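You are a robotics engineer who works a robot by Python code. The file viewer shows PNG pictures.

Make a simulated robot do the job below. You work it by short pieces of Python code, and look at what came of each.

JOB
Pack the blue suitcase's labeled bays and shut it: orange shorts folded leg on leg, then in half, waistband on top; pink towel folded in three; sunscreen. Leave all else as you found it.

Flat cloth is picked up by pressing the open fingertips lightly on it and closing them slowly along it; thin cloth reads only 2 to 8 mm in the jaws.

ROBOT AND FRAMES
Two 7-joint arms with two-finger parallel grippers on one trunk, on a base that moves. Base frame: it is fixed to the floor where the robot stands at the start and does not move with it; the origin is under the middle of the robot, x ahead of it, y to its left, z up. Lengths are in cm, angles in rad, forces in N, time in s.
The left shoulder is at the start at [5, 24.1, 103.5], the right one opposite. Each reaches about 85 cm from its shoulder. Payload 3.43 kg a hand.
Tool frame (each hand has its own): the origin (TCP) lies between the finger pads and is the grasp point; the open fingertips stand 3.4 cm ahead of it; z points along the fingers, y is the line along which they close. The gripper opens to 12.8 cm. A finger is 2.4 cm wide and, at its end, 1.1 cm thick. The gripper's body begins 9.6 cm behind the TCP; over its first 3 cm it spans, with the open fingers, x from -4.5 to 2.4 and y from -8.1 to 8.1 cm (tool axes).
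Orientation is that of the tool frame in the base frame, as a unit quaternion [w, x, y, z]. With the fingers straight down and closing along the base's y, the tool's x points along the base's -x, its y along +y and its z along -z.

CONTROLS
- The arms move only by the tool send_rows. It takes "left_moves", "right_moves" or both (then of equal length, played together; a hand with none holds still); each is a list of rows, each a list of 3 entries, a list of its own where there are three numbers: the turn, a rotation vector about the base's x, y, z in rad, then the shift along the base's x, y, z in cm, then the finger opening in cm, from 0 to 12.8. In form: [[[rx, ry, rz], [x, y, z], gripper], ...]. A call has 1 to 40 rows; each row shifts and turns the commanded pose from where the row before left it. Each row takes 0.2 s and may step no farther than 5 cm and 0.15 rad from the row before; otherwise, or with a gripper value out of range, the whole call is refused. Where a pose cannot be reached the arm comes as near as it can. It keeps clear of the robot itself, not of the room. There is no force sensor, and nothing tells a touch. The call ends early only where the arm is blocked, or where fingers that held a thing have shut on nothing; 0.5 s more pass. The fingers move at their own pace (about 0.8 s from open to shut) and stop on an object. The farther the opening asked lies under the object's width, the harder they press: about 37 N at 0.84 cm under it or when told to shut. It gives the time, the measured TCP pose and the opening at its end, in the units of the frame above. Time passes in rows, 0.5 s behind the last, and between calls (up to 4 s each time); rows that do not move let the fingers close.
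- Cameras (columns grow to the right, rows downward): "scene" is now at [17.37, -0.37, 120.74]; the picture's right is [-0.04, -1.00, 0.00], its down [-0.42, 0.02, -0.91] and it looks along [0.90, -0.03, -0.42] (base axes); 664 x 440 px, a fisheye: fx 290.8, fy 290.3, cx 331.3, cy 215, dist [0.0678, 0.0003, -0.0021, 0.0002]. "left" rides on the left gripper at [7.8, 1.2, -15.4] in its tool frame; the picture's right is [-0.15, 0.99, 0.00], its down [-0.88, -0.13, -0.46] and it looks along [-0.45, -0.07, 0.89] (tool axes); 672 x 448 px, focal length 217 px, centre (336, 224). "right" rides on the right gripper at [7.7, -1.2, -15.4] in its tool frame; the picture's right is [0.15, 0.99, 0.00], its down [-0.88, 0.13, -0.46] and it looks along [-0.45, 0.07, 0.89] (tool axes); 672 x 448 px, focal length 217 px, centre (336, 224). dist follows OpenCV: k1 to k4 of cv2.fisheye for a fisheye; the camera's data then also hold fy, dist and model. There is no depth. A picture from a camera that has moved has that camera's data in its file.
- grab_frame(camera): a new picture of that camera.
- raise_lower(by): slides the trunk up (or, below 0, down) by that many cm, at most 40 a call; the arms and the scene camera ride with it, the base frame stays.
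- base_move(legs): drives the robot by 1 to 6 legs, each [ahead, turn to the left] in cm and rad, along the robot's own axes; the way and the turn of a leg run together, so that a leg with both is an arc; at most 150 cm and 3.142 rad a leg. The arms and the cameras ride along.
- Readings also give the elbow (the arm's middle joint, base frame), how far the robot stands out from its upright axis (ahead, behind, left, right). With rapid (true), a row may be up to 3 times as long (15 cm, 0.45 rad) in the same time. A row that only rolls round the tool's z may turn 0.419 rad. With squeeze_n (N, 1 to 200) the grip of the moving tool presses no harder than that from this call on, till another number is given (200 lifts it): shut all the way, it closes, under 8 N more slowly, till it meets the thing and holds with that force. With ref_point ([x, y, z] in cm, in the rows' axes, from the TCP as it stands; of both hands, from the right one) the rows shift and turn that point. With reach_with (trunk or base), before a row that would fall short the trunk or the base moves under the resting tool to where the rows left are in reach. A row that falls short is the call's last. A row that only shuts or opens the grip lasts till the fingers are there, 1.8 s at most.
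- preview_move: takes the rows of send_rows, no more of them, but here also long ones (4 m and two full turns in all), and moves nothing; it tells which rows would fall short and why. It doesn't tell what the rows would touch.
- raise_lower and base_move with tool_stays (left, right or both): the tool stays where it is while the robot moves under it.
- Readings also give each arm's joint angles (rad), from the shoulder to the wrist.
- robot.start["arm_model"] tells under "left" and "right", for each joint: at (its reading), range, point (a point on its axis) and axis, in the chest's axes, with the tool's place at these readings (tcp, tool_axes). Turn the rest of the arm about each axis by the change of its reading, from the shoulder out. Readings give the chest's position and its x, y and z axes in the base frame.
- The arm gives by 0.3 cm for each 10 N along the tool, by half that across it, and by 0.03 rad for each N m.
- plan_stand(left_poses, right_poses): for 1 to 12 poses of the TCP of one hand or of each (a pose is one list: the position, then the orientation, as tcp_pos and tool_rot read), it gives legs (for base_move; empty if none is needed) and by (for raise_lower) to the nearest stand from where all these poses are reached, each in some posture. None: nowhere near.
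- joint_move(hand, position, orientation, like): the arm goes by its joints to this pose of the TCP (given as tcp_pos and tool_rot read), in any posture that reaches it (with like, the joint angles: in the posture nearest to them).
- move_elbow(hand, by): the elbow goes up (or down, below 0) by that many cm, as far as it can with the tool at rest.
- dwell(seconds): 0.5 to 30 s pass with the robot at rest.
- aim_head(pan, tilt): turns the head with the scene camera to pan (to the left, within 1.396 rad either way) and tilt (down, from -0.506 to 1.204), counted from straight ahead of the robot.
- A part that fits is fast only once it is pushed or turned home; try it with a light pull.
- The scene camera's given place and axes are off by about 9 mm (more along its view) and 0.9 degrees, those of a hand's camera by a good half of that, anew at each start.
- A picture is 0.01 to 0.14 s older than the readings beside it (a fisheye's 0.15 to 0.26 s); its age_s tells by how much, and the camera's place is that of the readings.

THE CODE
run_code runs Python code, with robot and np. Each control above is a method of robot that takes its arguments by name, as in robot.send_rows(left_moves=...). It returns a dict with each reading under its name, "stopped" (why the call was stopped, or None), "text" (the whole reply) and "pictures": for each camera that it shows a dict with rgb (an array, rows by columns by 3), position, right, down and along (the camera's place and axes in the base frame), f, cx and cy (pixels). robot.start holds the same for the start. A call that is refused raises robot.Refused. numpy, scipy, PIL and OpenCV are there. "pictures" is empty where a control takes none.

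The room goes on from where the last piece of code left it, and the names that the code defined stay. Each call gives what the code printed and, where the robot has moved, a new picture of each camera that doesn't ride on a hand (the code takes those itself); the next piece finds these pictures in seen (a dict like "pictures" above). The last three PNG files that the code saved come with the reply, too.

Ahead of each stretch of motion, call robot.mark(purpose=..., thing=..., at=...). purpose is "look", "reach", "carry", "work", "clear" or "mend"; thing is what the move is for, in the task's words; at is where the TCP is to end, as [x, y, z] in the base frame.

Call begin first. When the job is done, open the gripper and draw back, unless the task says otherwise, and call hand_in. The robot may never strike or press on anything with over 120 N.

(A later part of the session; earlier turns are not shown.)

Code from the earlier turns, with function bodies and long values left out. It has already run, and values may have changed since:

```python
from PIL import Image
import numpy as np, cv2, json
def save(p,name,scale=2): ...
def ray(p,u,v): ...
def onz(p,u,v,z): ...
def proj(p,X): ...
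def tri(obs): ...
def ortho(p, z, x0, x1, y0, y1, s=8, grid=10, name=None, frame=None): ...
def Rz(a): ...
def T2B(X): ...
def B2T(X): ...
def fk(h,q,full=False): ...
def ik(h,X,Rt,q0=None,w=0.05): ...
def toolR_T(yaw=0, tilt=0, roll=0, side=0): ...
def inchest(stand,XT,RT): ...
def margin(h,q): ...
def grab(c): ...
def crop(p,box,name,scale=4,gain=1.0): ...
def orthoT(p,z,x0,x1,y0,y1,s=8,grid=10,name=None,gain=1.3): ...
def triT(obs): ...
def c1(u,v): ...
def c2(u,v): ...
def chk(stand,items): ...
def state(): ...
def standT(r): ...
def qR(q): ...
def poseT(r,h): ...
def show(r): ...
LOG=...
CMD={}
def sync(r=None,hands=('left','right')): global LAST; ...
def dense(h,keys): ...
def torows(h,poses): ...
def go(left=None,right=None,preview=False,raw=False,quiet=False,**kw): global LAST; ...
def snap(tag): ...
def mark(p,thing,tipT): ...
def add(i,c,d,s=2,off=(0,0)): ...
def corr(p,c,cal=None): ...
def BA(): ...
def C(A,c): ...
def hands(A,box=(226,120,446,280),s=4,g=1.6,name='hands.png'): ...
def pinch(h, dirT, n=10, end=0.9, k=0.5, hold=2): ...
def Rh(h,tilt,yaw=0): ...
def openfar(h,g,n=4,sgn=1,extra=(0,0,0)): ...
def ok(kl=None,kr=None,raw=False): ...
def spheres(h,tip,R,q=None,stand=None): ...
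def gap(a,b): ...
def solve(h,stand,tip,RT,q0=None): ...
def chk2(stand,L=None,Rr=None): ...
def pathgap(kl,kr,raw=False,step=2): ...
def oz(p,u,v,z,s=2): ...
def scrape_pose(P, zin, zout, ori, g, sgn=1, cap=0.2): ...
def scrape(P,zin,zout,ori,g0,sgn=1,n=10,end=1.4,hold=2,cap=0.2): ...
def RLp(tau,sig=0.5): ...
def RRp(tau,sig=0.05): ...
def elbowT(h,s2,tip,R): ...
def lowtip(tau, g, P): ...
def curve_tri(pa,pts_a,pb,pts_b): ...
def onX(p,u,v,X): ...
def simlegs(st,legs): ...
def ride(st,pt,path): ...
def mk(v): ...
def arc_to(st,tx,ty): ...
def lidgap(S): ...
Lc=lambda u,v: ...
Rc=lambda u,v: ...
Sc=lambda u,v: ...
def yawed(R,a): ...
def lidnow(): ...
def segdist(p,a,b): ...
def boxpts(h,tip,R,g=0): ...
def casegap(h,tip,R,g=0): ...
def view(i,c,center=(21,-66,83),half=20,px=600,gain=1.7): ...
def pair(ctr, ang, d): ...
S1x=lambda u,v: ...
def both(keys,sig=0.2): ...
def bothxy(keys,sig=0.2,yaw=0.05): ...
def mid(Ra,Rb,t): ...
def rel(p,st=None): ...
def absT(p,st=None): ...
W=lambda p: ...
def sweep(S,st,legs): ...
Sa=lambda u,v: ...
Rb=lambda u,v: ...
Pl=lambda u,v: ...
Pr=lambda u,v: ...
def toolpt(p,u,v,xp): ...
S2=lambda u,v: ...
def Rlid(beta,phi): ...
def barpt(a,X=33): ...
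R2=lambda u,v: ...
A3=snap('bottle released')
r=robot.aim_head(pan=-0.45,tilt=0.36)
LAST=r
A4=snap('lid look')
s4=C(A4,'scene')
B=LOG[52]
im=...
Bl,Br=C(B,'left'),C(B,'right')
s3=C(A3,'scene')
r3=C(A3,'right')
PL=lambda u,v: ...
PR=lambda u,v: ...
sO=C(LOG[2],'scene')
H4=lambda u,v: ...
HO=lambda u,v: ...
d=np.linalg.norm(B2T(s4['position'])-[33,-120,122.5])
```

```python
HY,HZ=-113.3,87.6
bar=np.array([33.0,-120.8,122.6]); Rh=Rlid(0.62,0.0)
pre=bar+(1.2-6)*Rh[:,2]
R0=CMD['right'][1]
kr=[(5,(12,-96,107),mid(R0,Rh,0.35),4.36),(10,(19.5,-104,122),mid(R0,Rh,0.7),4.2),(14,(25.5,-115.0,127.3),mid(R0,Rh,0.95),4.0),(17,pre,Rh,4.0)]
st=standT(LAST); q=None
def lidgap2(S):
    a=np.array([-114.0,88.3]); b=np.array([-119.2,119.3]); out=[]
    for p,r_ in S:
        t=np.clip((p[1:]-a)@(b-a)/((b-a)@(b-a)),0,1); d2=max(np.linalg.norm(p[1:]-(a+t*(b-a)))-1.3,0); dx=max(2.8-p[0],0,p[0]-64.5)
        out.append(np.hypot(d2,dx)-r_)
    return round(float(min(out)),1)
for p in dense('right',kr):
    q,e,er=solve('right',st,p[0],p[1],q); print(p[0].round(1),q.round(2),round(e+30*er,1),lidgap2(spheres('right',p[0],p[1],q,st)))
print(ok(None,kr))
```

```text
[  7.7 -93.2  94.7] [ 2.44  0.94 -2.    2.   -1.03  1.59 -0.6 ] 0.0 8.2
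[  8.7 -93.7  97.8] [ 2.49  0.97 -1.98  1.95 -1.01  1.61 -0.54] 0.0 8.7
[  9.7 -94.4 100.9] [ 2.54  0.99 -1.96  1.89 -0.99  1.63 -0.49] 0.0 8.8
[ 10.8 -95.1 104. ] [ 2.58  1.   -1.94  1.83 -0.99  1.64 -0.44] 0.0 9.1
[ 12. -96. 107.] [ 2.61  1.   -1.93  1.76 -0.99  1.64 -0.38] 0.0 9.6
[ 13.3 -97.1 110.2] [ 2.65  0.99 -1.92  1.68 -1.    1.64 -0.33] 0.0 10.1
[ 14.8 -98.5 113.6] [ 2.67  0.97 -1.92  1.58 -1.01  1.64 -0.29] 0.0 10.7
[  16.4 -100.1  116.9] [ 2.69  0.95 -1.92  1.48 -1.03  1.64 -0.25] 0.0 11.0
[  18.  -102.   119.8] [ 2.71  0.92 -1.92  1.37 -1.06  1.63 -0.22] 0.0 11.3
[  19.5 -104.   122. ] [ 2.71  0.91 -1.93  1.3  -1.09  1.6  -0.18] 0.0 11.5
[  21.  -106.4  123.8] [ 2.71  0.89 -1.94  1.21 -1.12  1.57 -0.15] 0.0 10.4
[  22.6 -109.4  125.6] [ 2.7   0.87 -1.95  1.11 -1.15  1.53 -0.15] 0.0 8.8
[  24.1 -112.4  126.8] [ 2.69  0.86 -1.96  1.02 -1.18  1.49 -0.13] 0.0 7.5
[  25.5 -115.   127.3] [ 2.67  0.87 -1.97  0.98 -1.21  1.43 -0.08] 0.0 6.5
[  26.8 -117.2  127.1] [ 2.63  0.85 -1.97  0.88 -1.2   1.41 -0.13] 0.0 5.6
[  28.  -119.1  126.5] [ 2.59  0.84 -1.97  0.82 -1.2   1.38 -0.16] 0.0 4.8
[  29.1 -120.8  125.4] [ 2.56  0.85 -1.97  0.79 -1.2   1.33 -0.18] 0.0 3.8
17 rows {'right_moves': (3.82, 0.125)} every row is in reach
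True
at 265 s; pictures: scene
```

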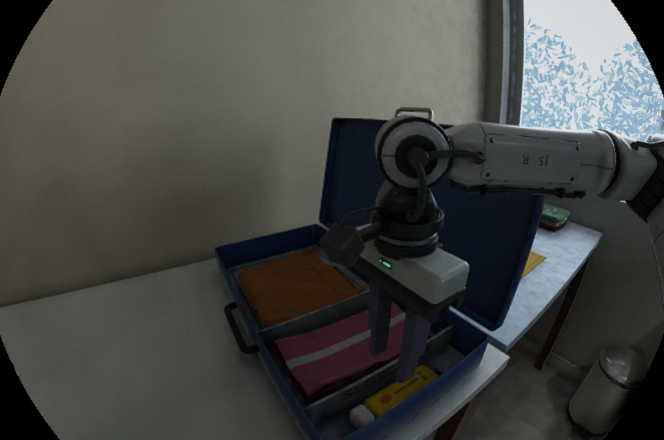

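```python
RH=35.8
def arcpose(a,X=33.0,bite=1.2):
    t=(102.1-a)/100; Rr=Rlid(0.62+0.03*t,1.0*t); return barpt(np.radians(a),X)+bite*Rr[:,2],Rr
for a in (102.1,90,70,50,30,15,2):
    tp,Rr=arcpose(a); q,e,er=solve('right',st,tp,Rr,q); print(a,tp.round(1),q.round(2),round(e+30*er,1),round(margin('right',q),2))
mark('reach','suitcase lid handle',arcpose(102.1)[0])
r=go(None,kr)
A5=snap('pre handle'); s5=C(A5,'scene'); r5=C(A5,'right')
crop(A5['right'],(236,100,436,300),'b.png',5,1.3)
crop(A5['scene'],(340,50,520,170),'a.png',6,1.4)
```

```text
102.1 [  34.  -120.8  121.9] [ 2.42  0.79 -1.96  0.71 -1.17  1.23 -0.22] 0.0 0.55
90 [  34.  -113.4  122.7] [ 2.52  0.79 -2.02  1.04 -1.32  1.18  0.04] 0.0 0.44
70 [  34.  -101.3  120.6] [ 2.59  0.66 -2.08  1.39 -1.52  1.17  0.41] 0.0 0.38
50 [ 34.  -90.6 114.4] [ 2.56  0.42 -2.13  1.6  -1.7   1.21  0.75] 0.0 0.41
30 [ 34.  -82.8 105. ] [ 2.44  0.13 -2.18  1.67 -1.85  1.29  1.02] 0.0 0.38
15 [ 34.  -79.3  96.4] [ 2.29 -0.09 -2.26  1.64 -1.94  1.37  1.18] 0.0 0.3
2 [ 34.  -78.1  88.5] [ 2.1  -0.26 -2.38  1.56 -2.02  1.43  1.26] 0.0 0.14
t 269.4 stopped None stand [-27.626 -66.093  -0.101 103.61 ]
  left tcp [ 11.33 -49.14 104.15] tip [ 12.21 -50.09 101.01] z [ 0.26  -0.281 -0.924] y [-0.95   0.099 -0.297] w 3.64 q [ 2.17  1.1  -1.42  2.1  -1.11  1.62 -0.49] elb [ -5. -17. 113.]
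  right tcp [  26.36 -120.72  127.29] tip [  29.12 -120.72  125.31] z [ 0.813 -0.001 -0.582] y [-0.003 -1.    -0.002] w 4.07 q [ 2.55  0.85 -1.96  0.8  -1.21  1.34 -0.17] elb [ -15. -114.  121.]
  err right [ 0.03  0.08 -0.08] [ 0.002  0.001 -0.003]
at 269 s; pictures: scene, b.png, a.png
```

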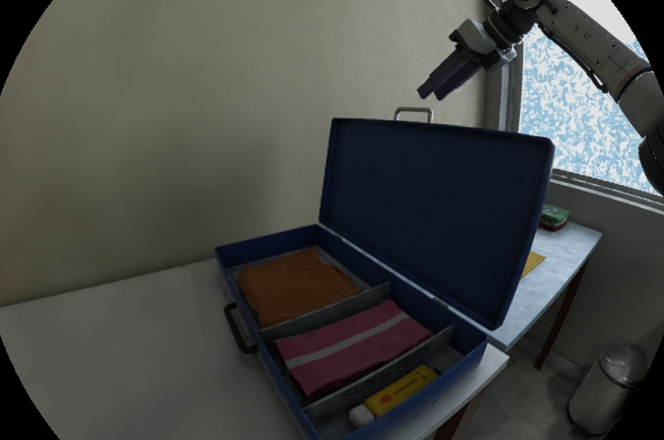

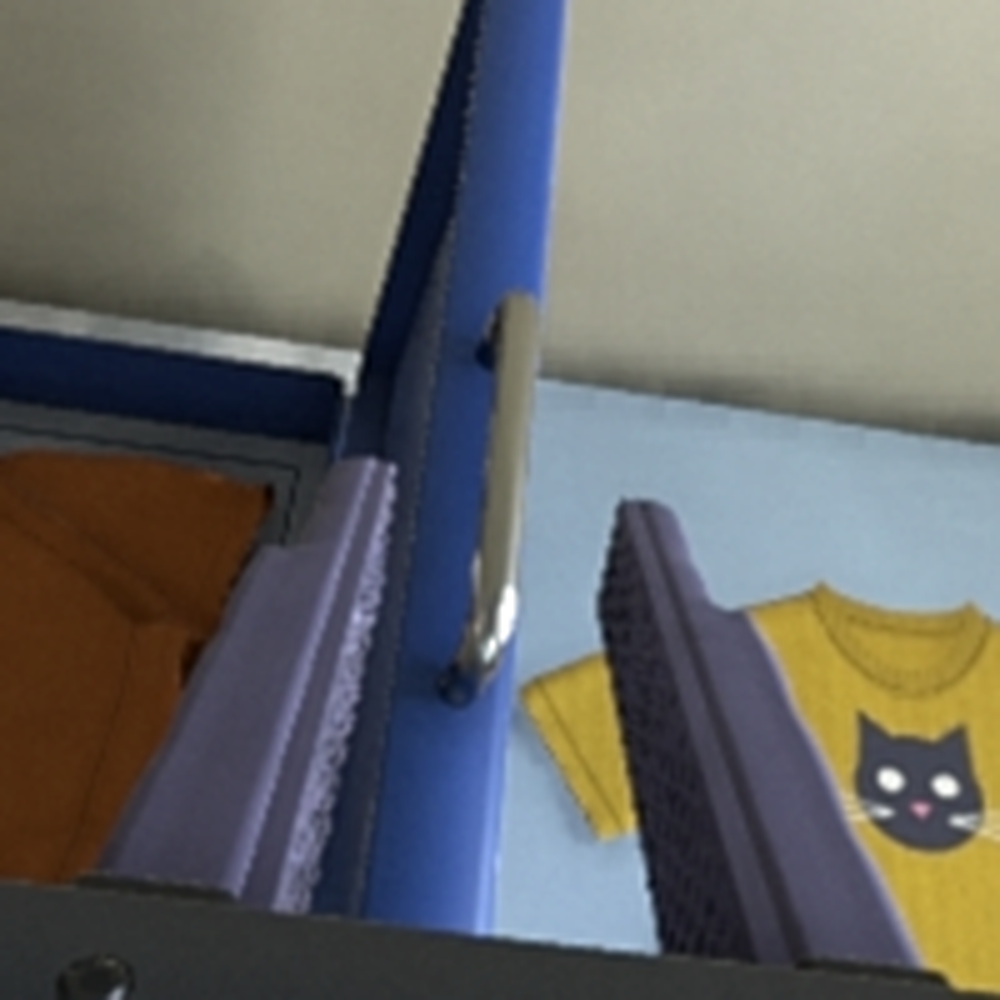

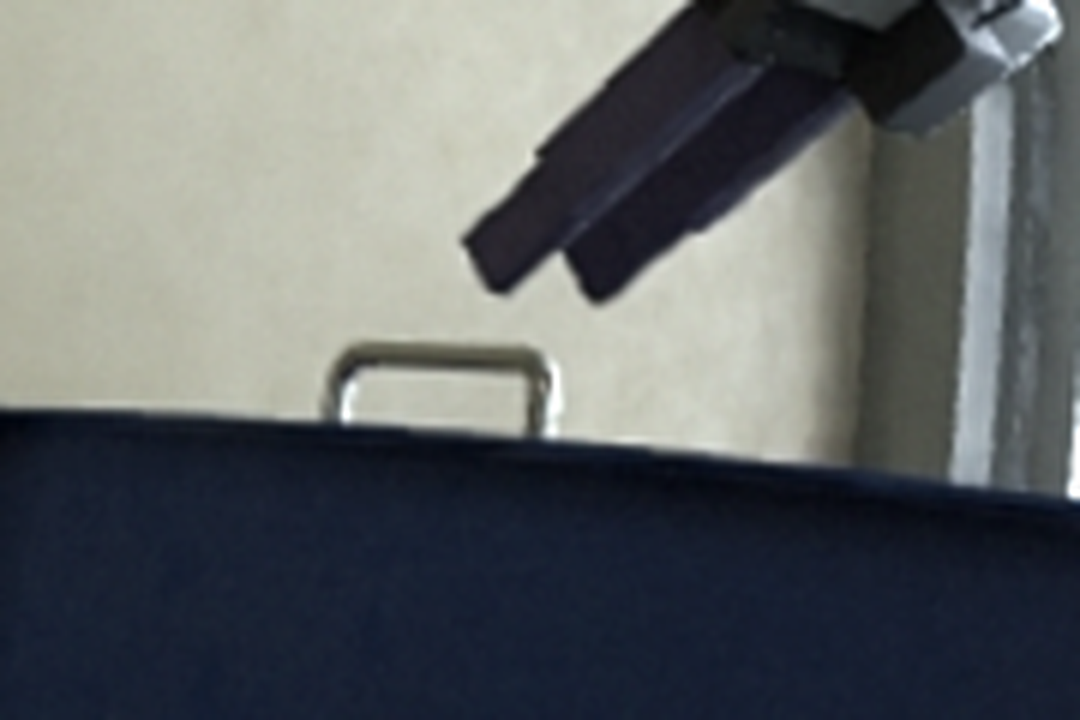

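```python
R5=lambda u,v:(r5,236+u/5,100+v/5); S5=lambda u,v:(s5,340+u/6,50+v/6)
print('far',triT([R5(516,308),S5(346,358)]),'near',triT([R5(489,632),S5(542,363)]))
print('bases',triT([R5(487,352),S5(337,424)]),triT([R5(455,690),S5(545,440)]))
print('fingertip',triT([R5(385,462),S5(466,240)]), 'expected',(CMD['right'][0]+Rh@[0.9,-2.0,0]).round(1))
crop(A5['scene'],(200,200,520,440),'a.png',4,1.8)
```

```text
far (array([  37.9, -120.7,  122.4]), [0.17, 0.17]) near (array([  28.5, -120.8,  122.5]), [0.09, 0.09])
bases (array([  38.2, -120.3,  120. ]), [0.06, 0.06]) (array([  28.1, -120.4,  120. ]), [0.06, 0.06])
fingertip (array([  29.8, -118.2,  126.4]), [0.18, 0.18]) expected [  29.6 -118.8  126.1]
at 269 s; pictures: a.png
```

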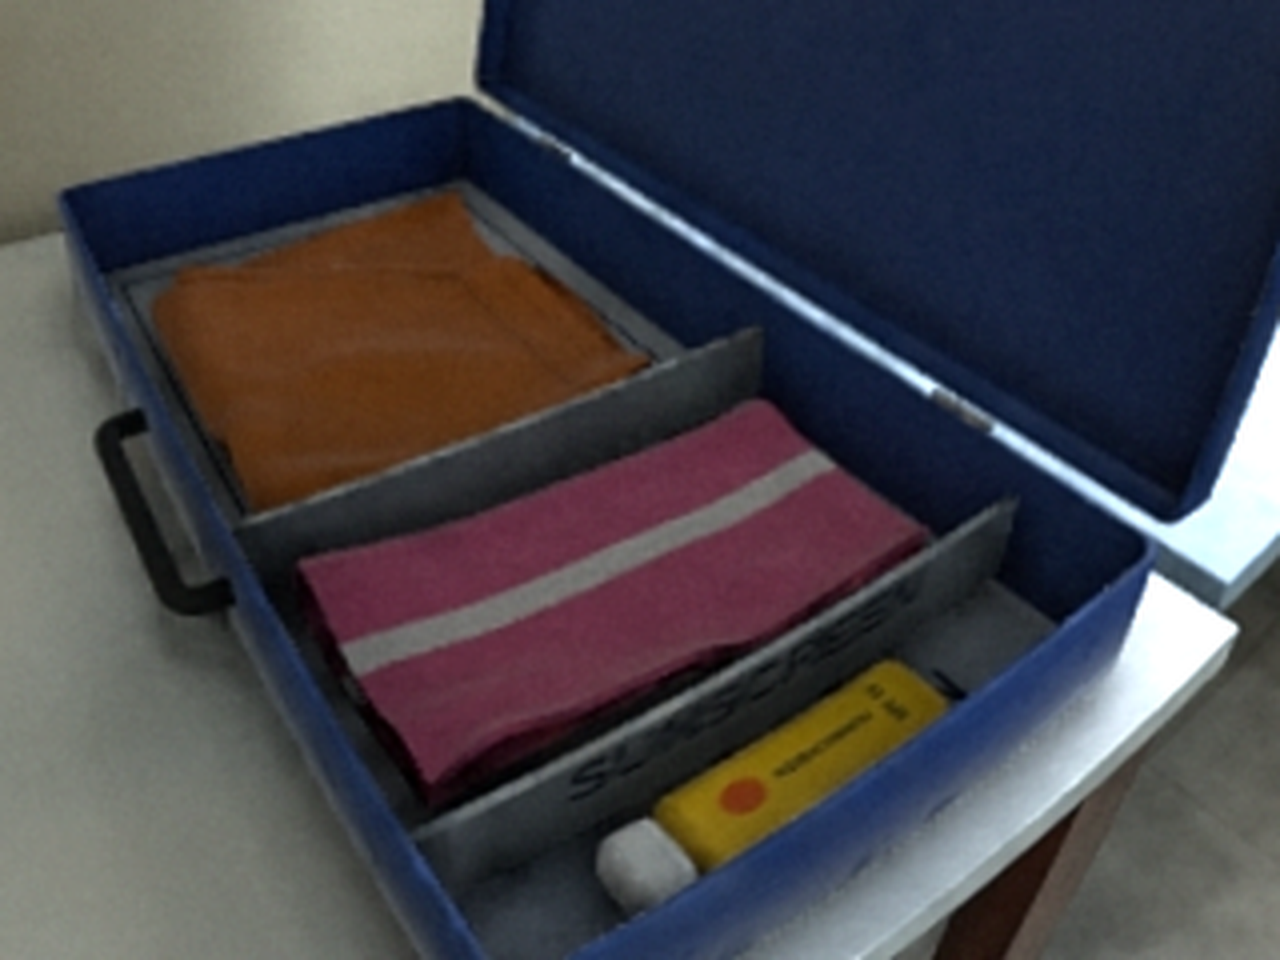

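```python
def arcpose(a,X=33.0,bite=1.25):
    t=(102.1-a)/100; Rr=Rlid(0.62-0.03*t,1.13*t); return barpt(np.radians(a),X)+bite*Rr[:,2],Rr
q=np.array(LAST['right_joint angles'])
for a in (102.1,70,30,15,2):
    tp,Rr=arcpose(a); q,e,er=solve('right',st,tp,Rr,q)
    print(a,tp.round(1),q.round(2),round(e+30*er,1),round(margin('right',q),2),round(float(gap(spheres('right',tp,Rr,q,st),spheres('left',*CMD['left'],np.array(LAST['left_joint angles']),st))),1),'low',round(min(p[2] for p in boxpts('right',tp,Rr,3)),1))
tp,Rr=arcpose(102.1)
r=go(None,[(5,tp,Rr,2.6)])
r=go(None,[(1,None,None,0)],squeeze_n=14)
A6=snap('handle gripped')
crop(A6['right'],(236,100,436,300),'b.png',5,1.3)
crop(A6['scene'],(340,50,520,170),'a.png',6,1.4)
```

```text
102.1 [  34.  -120.8  121.9] [ 2.41  0.79 -1.95  0.71 -1.18  1.24 -0.21] 0.0 0.55 53.6 low 120.9
70 [  34.  -101.3  120.6] [ 2.57  0.67 -2.04  1.43 -1.6   1.18  0.42] 0.0 0.4 36.8 low 118.7
30 [ 34.  -82.8 105. ] [ 2.39  0.15 -2.14  1.71 -1.97  1.37  1.  ] 0.0 0.43 11.9 low 102.4
15 [ 34.  -79.3  96.5] [ 2.23 -0.08 -2.24  1.67 -2.08  1.47  1.14] 0.0 0.32 9.4 low 92.7
2 [ 34.  -78.2  88.6] [ 2.04 -0.25 -2.38  1.58 -2.16  1.53  1.2 ] 0.0 0.15 8.4 low 83.5
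t 270.8 stopped None stand [-27.631 -66.112  -0.101 103.61 ]
  left tcp [ 11.32 -49.16 104.15] tip [ 12.21 -50.12 101.01] z [ 0.26  -0.281 -0.924] y [-0.95   0.099 -0.297] w 3.64 q [ 2.17  1.1  -1.42  2.1  -1.11  1.62 -0.49] elb [ -5. -17. 113.]
  right tcp [  31.29 -120.76  123.83] tip [  34.07 -120.78  121.86] z [ 0.816 -0.007 -0.579] y [-0.006 -1.     0.004] w 2.56 q [ 2.41  0.8  -1.94  0.72 -1.19  1.23 -0.21] elb [ -11. -113.  120.]
  err right [ 0.05  0.02 -0.02] [-0.004 -0.003 -0.006]
t 272.2 stopped None stand [-27.612 -66.117  -0.101 103.61 ]
  left tcp [ 11.34 -49.16 104.15] tip [ 12.23 -50.12 101.01] z [ 0.26  -0.281 -0.924] y [-0.95   0.099 -0.297] w 3.64 q [ 2.17  1.1  -1.42  2.1  -1.11  1.62 -0.49] elb [ -5. -17. 113.]
  right tcp [  31.3  -120.88  123.81] tip [  34.07 -120.88  121.83] z [ 0.814 -0.    -0.581] y [-0.001 -1.    -0.001] w 0.97 q [ 2.41  0.79 -1.93  0.69 -1.18  1.24 -0.22] elb [ -11. -113.  120.]
  err right [ 0.05 -0.08 -0.04] [ 0.001 -0.    -0.001]
at 272 s; pictures: scene, b.png, a.png
```

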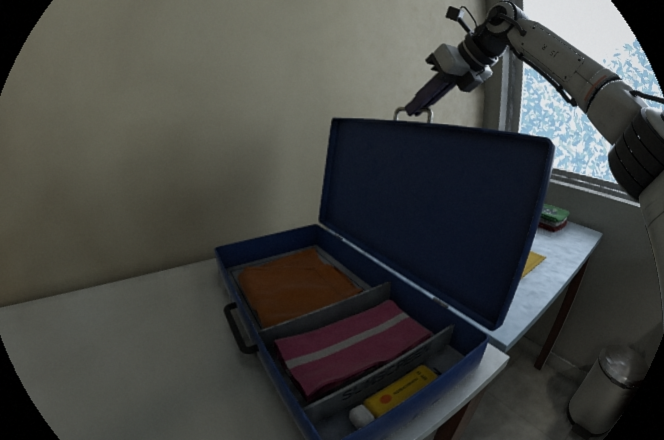

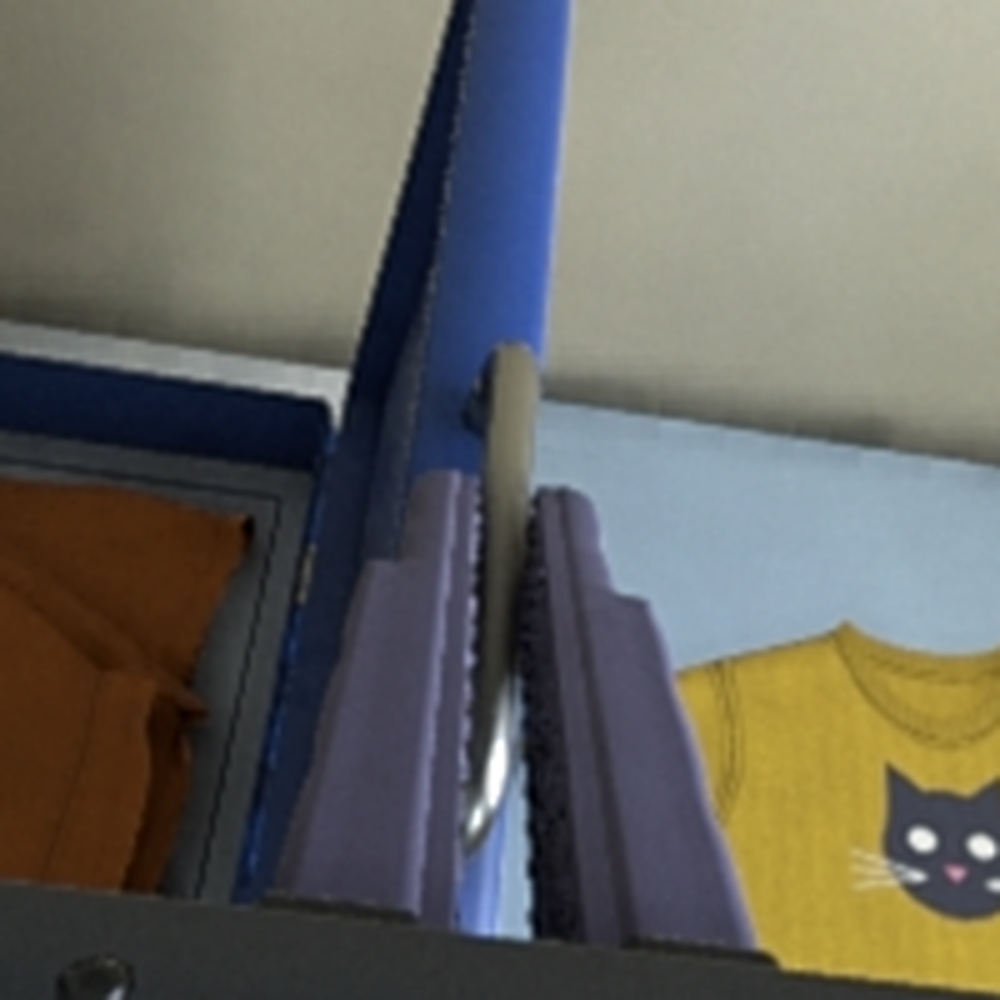

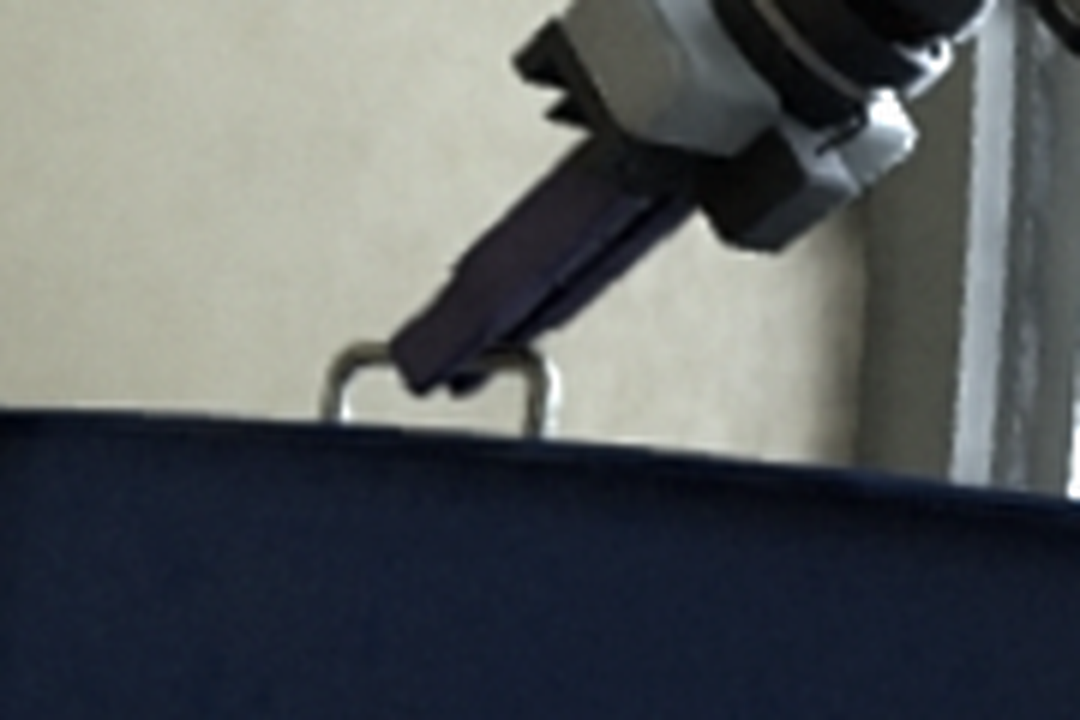

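```python
mark('work','suitcase lid',arcpose(2)[0])
angs=[101.2,99.5,97,94,91,88.5,87]
seq=[(*arcpose(a),0) for a in angs]
if ok(None,seq,raw=True): r=go(None,seq,raw=True)
A7=snap('lid 87')
ims=[np.array(Image.fromarray(np.clip(a['scene']['rgb']*1.6,0,255).astype(np.uint8)).crop((200,60,560,440)).resize((720,760),Image.LANCZOS)) for a in (A6,A7)]
Image.fromarray(np.hstack(ims)).save('a.png')
crop(A7['right'],(236,100,436,300),'b.png',4,1.3)
def shift(a,b,box):
    f=lambda x:cv2.cvtColor(x['scene']['rgb'],cv2.COLOR_RGB2GRAY)[box[1]:box[3],box[0]:box[2]].astype(np.float32)
    return np.round(cv2.phaseCorrelate(f(a),f(b))[0],2)
import cv2
print('case px shift',shift(A6,A7,(205,270,330,440)))
```

```text
7 rows {'right_moves': (1.92, 0.034)} every row is in reach
t 274.0 stopped None stand [-27.643 -66.119  -0.101 103.66 ]
  left tcp [ 11.31 -49.17 104.16] tip [ 12.19 -50.13 101.02] z [ 0.26  -0.281 -0.924] y [-0.95   0.099 -0.297] w 3.64 q [ 2.17  1.1  -1.43  2.1  -1.11  1.62 -0.49] elb [ -5. -17. 113.]
  right tcp [  31.26 -111.2   124.55] tip [  34.04 -111.53  122.62] z [ 0.817 -0.096 -0.568] y [ 0.001 -0.986  0.168] w 1.01 q [ 2.55  0.78 -2.05  1.13 -1.36  1.16  0.1 ] elb [ -13. -112.  122.]
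  err right [ 0.02  0.02 -0.02] [ 0.002 -0.001  0.001]
case px shift [0.45 0.18]
at 274 s; pictures: scene, a.png, b.png
```

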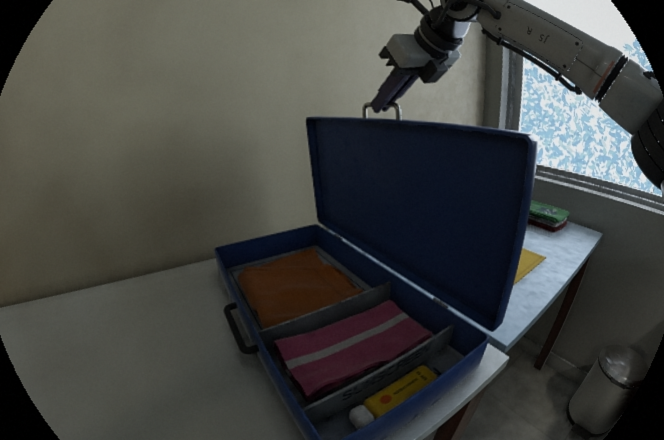

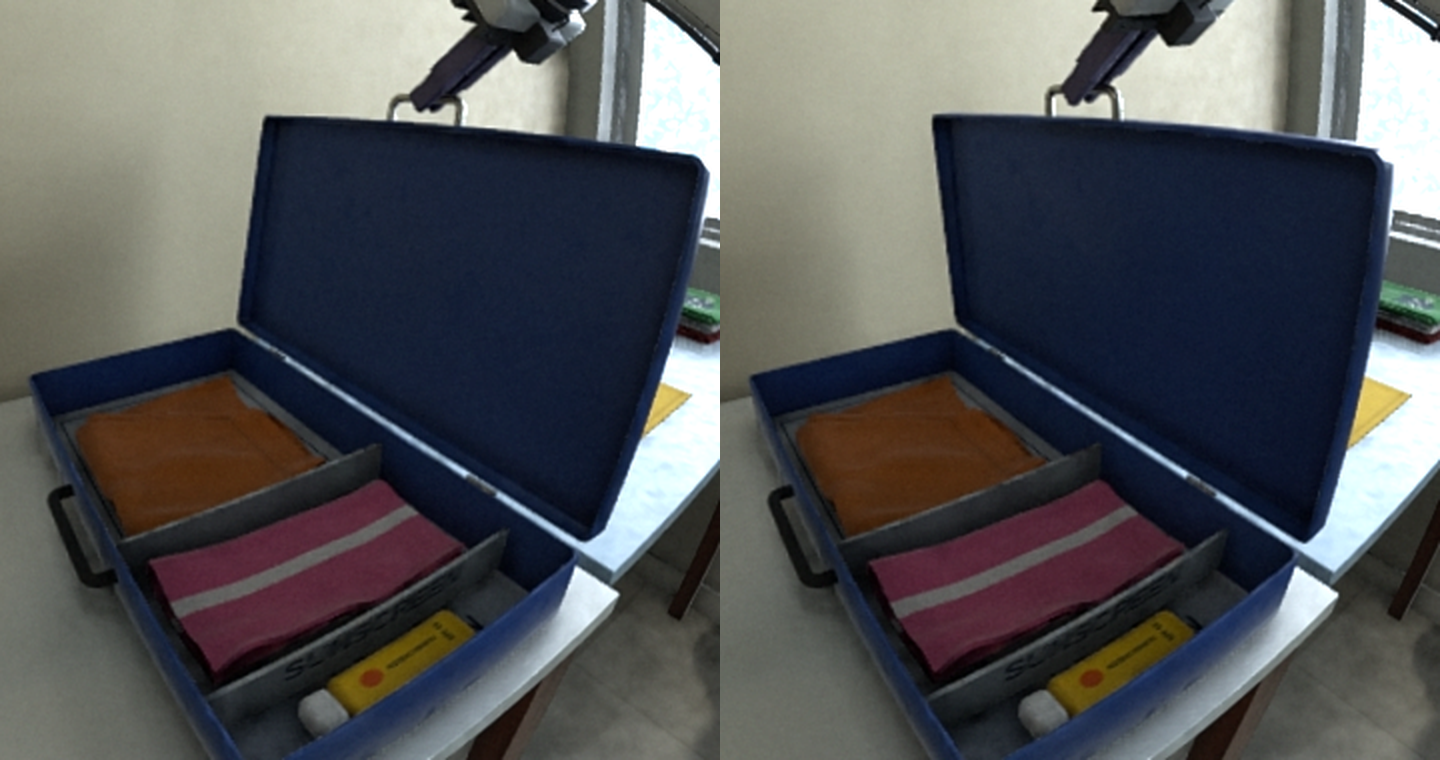

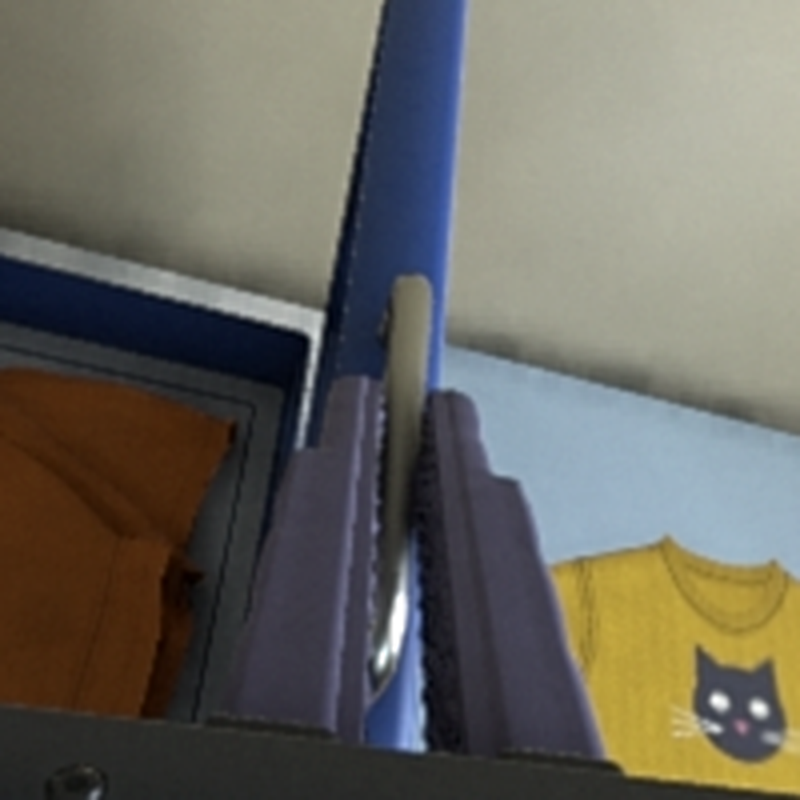

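```python
n=22; u=np.arange(1,n+1)/n; angs=87-(87-7)*(0.5-0.5*np.cos(np.pi*u))
seq=[(*arcpose(a),0) for a in angs]
if ok(None,seq,raw=True): r=go(None,seq,raw=True)
A8=snap('lid 7')
Image.fromarray(np.clip(A8['scene']['rgb']*1.6,0,255).astype(np.uint8)).resize((1328,880),Image.LANCZOS).save('a.png')
Image.fromarray(np.clip(A8['right']['rgb']*1.3,0,255).astype(np.uint8)).resize((1344,896),Image.LANCZOS).save('b.png')
Image.fromarray(np.clip(A8['left']['rgb']*1.5,0,255).astype(np.uint8)).resize((1344,896),Image.LANCZOS).save('c.png')
```

```text
22 rows {'right_moves': (3.63, 0.064)} every row is in reach
t 278.8 stopped None stand [-27.626 -66.134  -0.101 103.66 ]
  left tcp [ 11.33 -49.18 104.15] tip [ 12.21 -50.13 101.01] z [ 0.26  -0.281 -0.924] y [-0.95   0.099 -0.297] w 3.64 q [ 2.17  1.1  -1.43  2.1  -1.11  1.62 -0.49] elb [ -5. -17. 113.]
  right tcp [ 31.15 -76.71  92.27] tip [ 33.96 -78.39  91.35] z [ 0.826 -0.494 -0.271] y [ 0.003 -0.477  0.879] w 0.97 q [ 2.04 -0.13 -2.23  1.62 -2.21  1.59  1.12] elb [  3. -88. 116.]
  err right [-0.07 -0.01 -0.28] [ 0.001  0.006 -0.005]
at 279 s; pictures: scene, a.png, b.png, c.png
```

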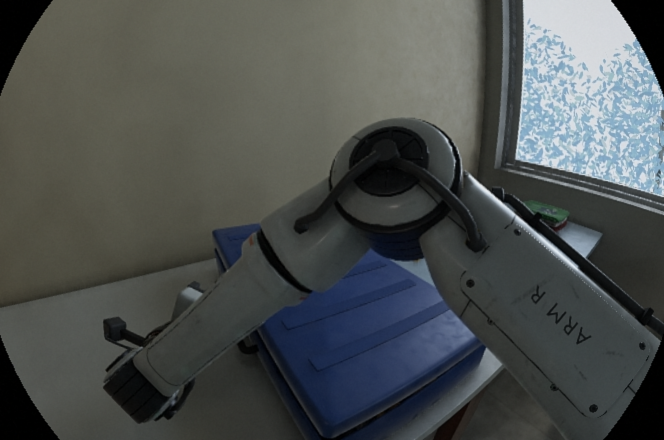

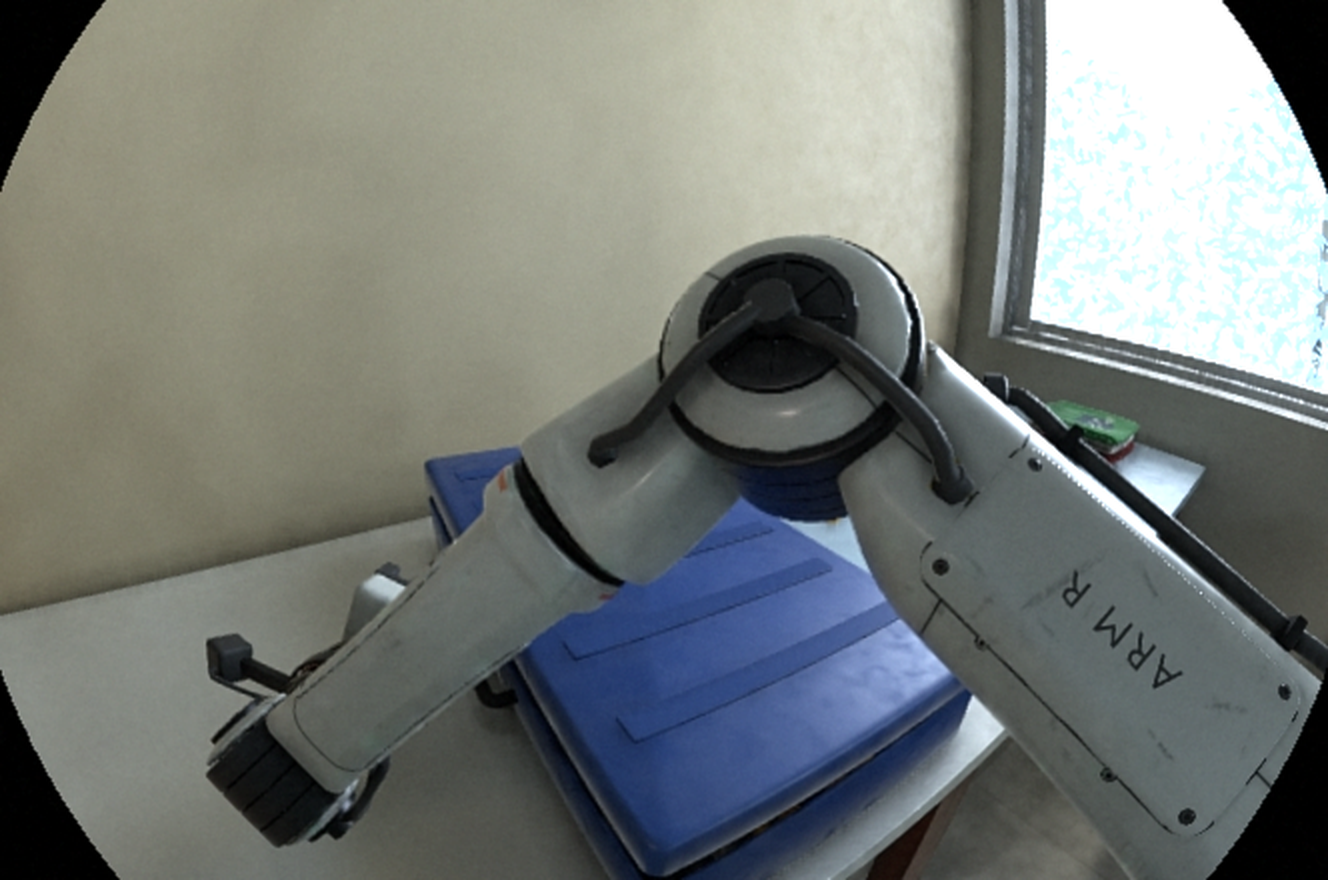

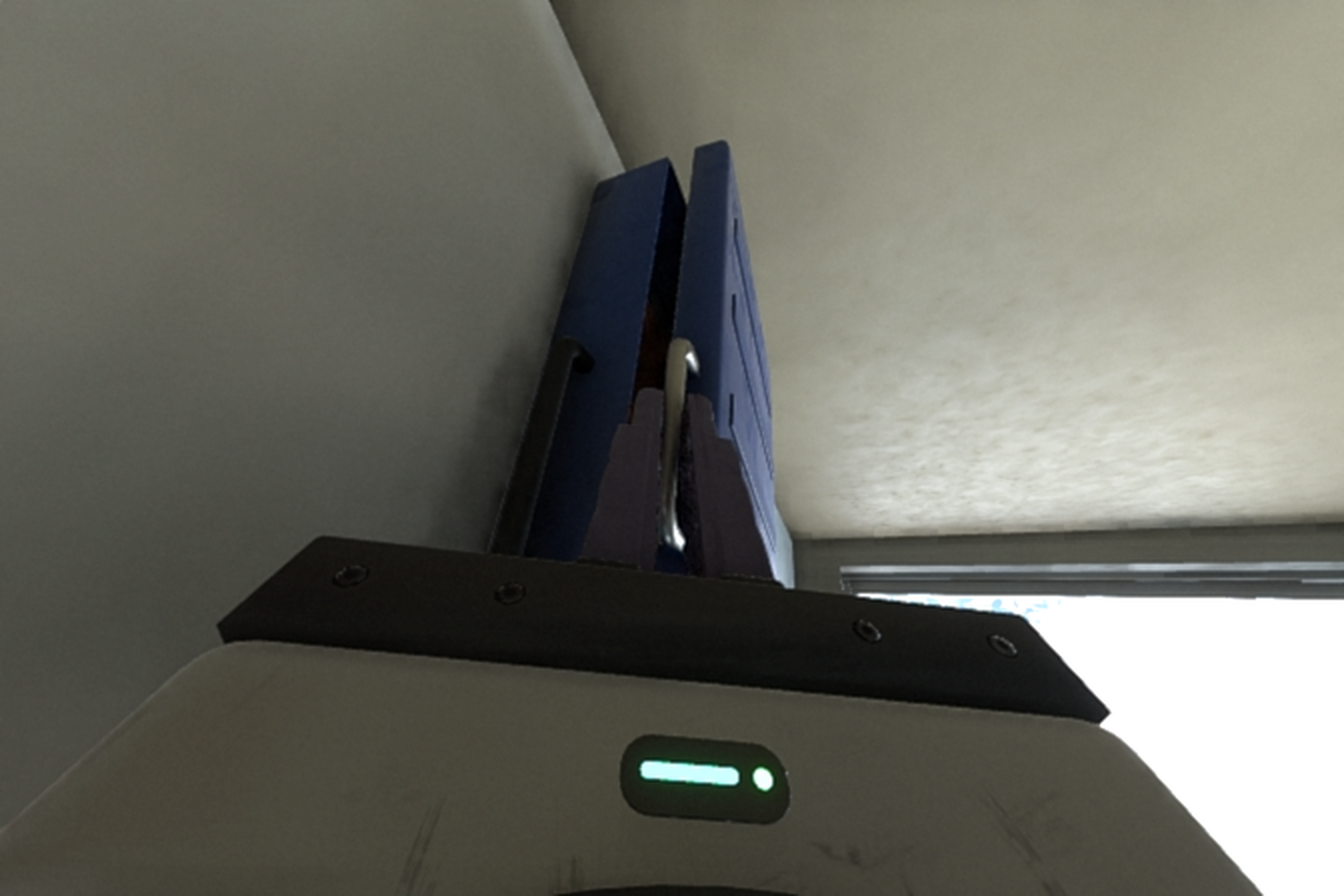

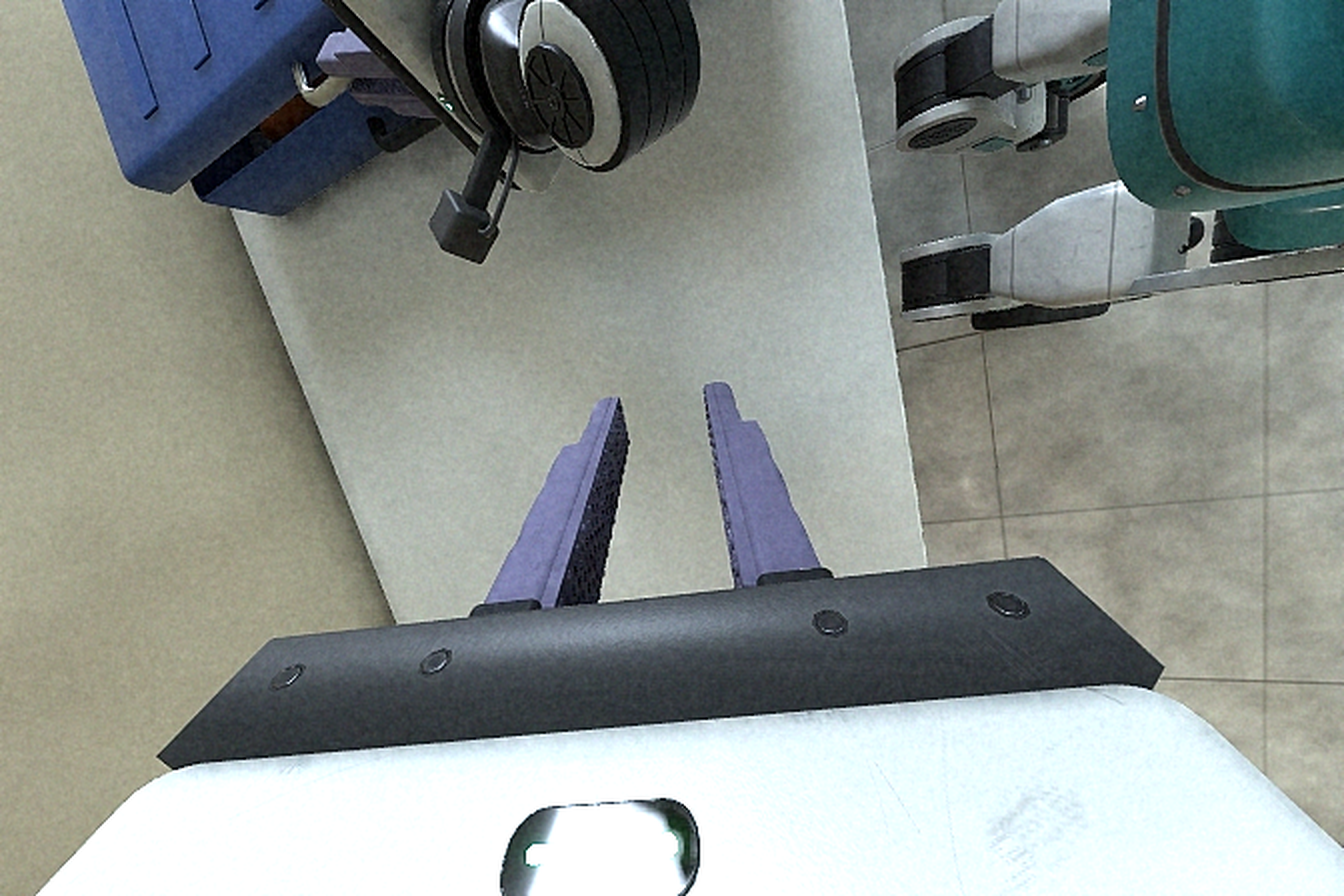

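```python
r8=C(A8,'right')
def onY(p,u,v,Y):
    o,d=ray(p,u,v); a=B2T(o); b=B2T(o+d)-a; return (a+b*(Y-a[1])/b[1]).round(2)
crop(A8['right'],(280,60,400,230),'b.png',7,2.2)
for Y in (-80.6,-81):
    print('wall top',[onY(r8,u/2,v/2,Y) for u,v in ((634,400),(645,310),(667,165))],'lid low',[onY(r8,u/2,v/2,Y) for u,v in ((675,320),(687,210),(694,155))])
```

```text
wall top [array([ 36.97, -80.6 ,  87.76]), array([ 44.34, -80.6 ,  87.54]), array([ 61.83, -80.6 ,  87.42])] lid low [array([ 42.76, -80.6 ,  89.81]), array([ 54.22, -80.6 ,  89.8 ]), array([ 61.85, -80.6 ,  89.88])]
wall top [array([ 37.29, -81.  ,  87.52]), array([ 44.83, -81.  ,  87.29]), array([ 62.7 , -81.  ,  87.18])] lid low [array([ 43.21, -81.  ,  89.62]), array([ 54.93, -81.  ,  89.6 ]), array([ 62.72, -81.  ,  89.69])]
at 279 s; pictures: b.png
```

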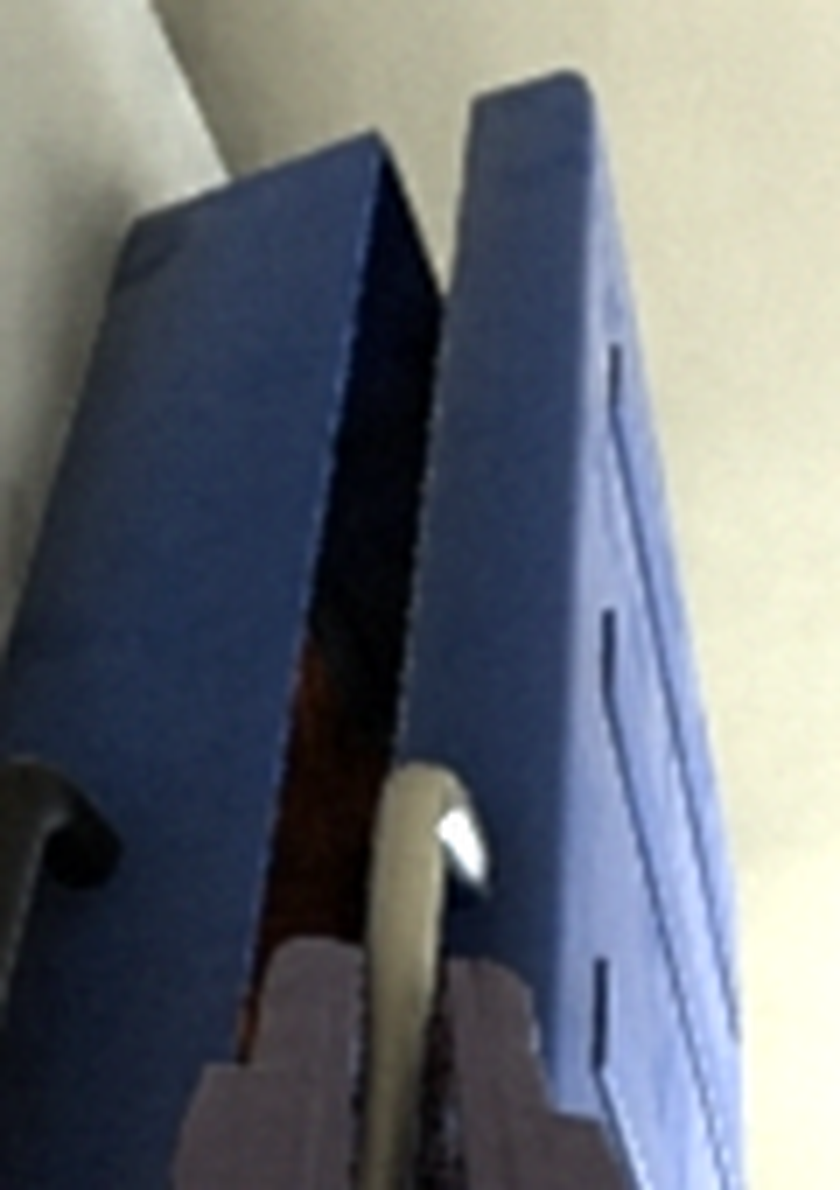

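```python
seq=[(*arcpose(a),0) for a in (6.0,4.6,3.4,2.6,2.1,1.9)]
if ok(None,seq,raw=True): r=go(None,seq,raw=True)
A9=snap('lid shut')
crop(A9['right'],(280,60,400,230),'b.png',7,2.2)
crop(A9['left'],(0,0,240,130),'c.png',5,1.8)
crop(A9['scene'],(200,200,520,440),'a.png',4,1.8)
```

```text
6 rows {'right_moves': (0.89, 0.016)} every row is in reach
t 280.5 stopped None stand [-27.726 -66.119  -0.101 103.66 ]
  left tcp [ 11.23 -49.16 104.17] tip [ 12.11 -50.12 101.03] z [ 0.26  -0.281 -0.924] y [-0.95   0.099 -0.297] w 3.64 q [ 2.17  1.1  -1.43  2.1  -1.11  1.62 -0.49] elb [ -5. -17. 113.]
  right tcp [ 31.17 -76.47  89.71] tip [ 34.   -78.18  88.91] z [ 0.832 -0.503 -0.235] y [-0.001 -0.424  0.906] w 1.01 q [ 1.94 -0.15 -2.25  1.58 -2.3   1.65  1.1 ] elb [  4. -87. 113.]
  err right [-0.04 -0.03  0.42] [-0.001 -0.001  0.002]
at 280 s; pictures: scene, b.png, c.png, a.png
```

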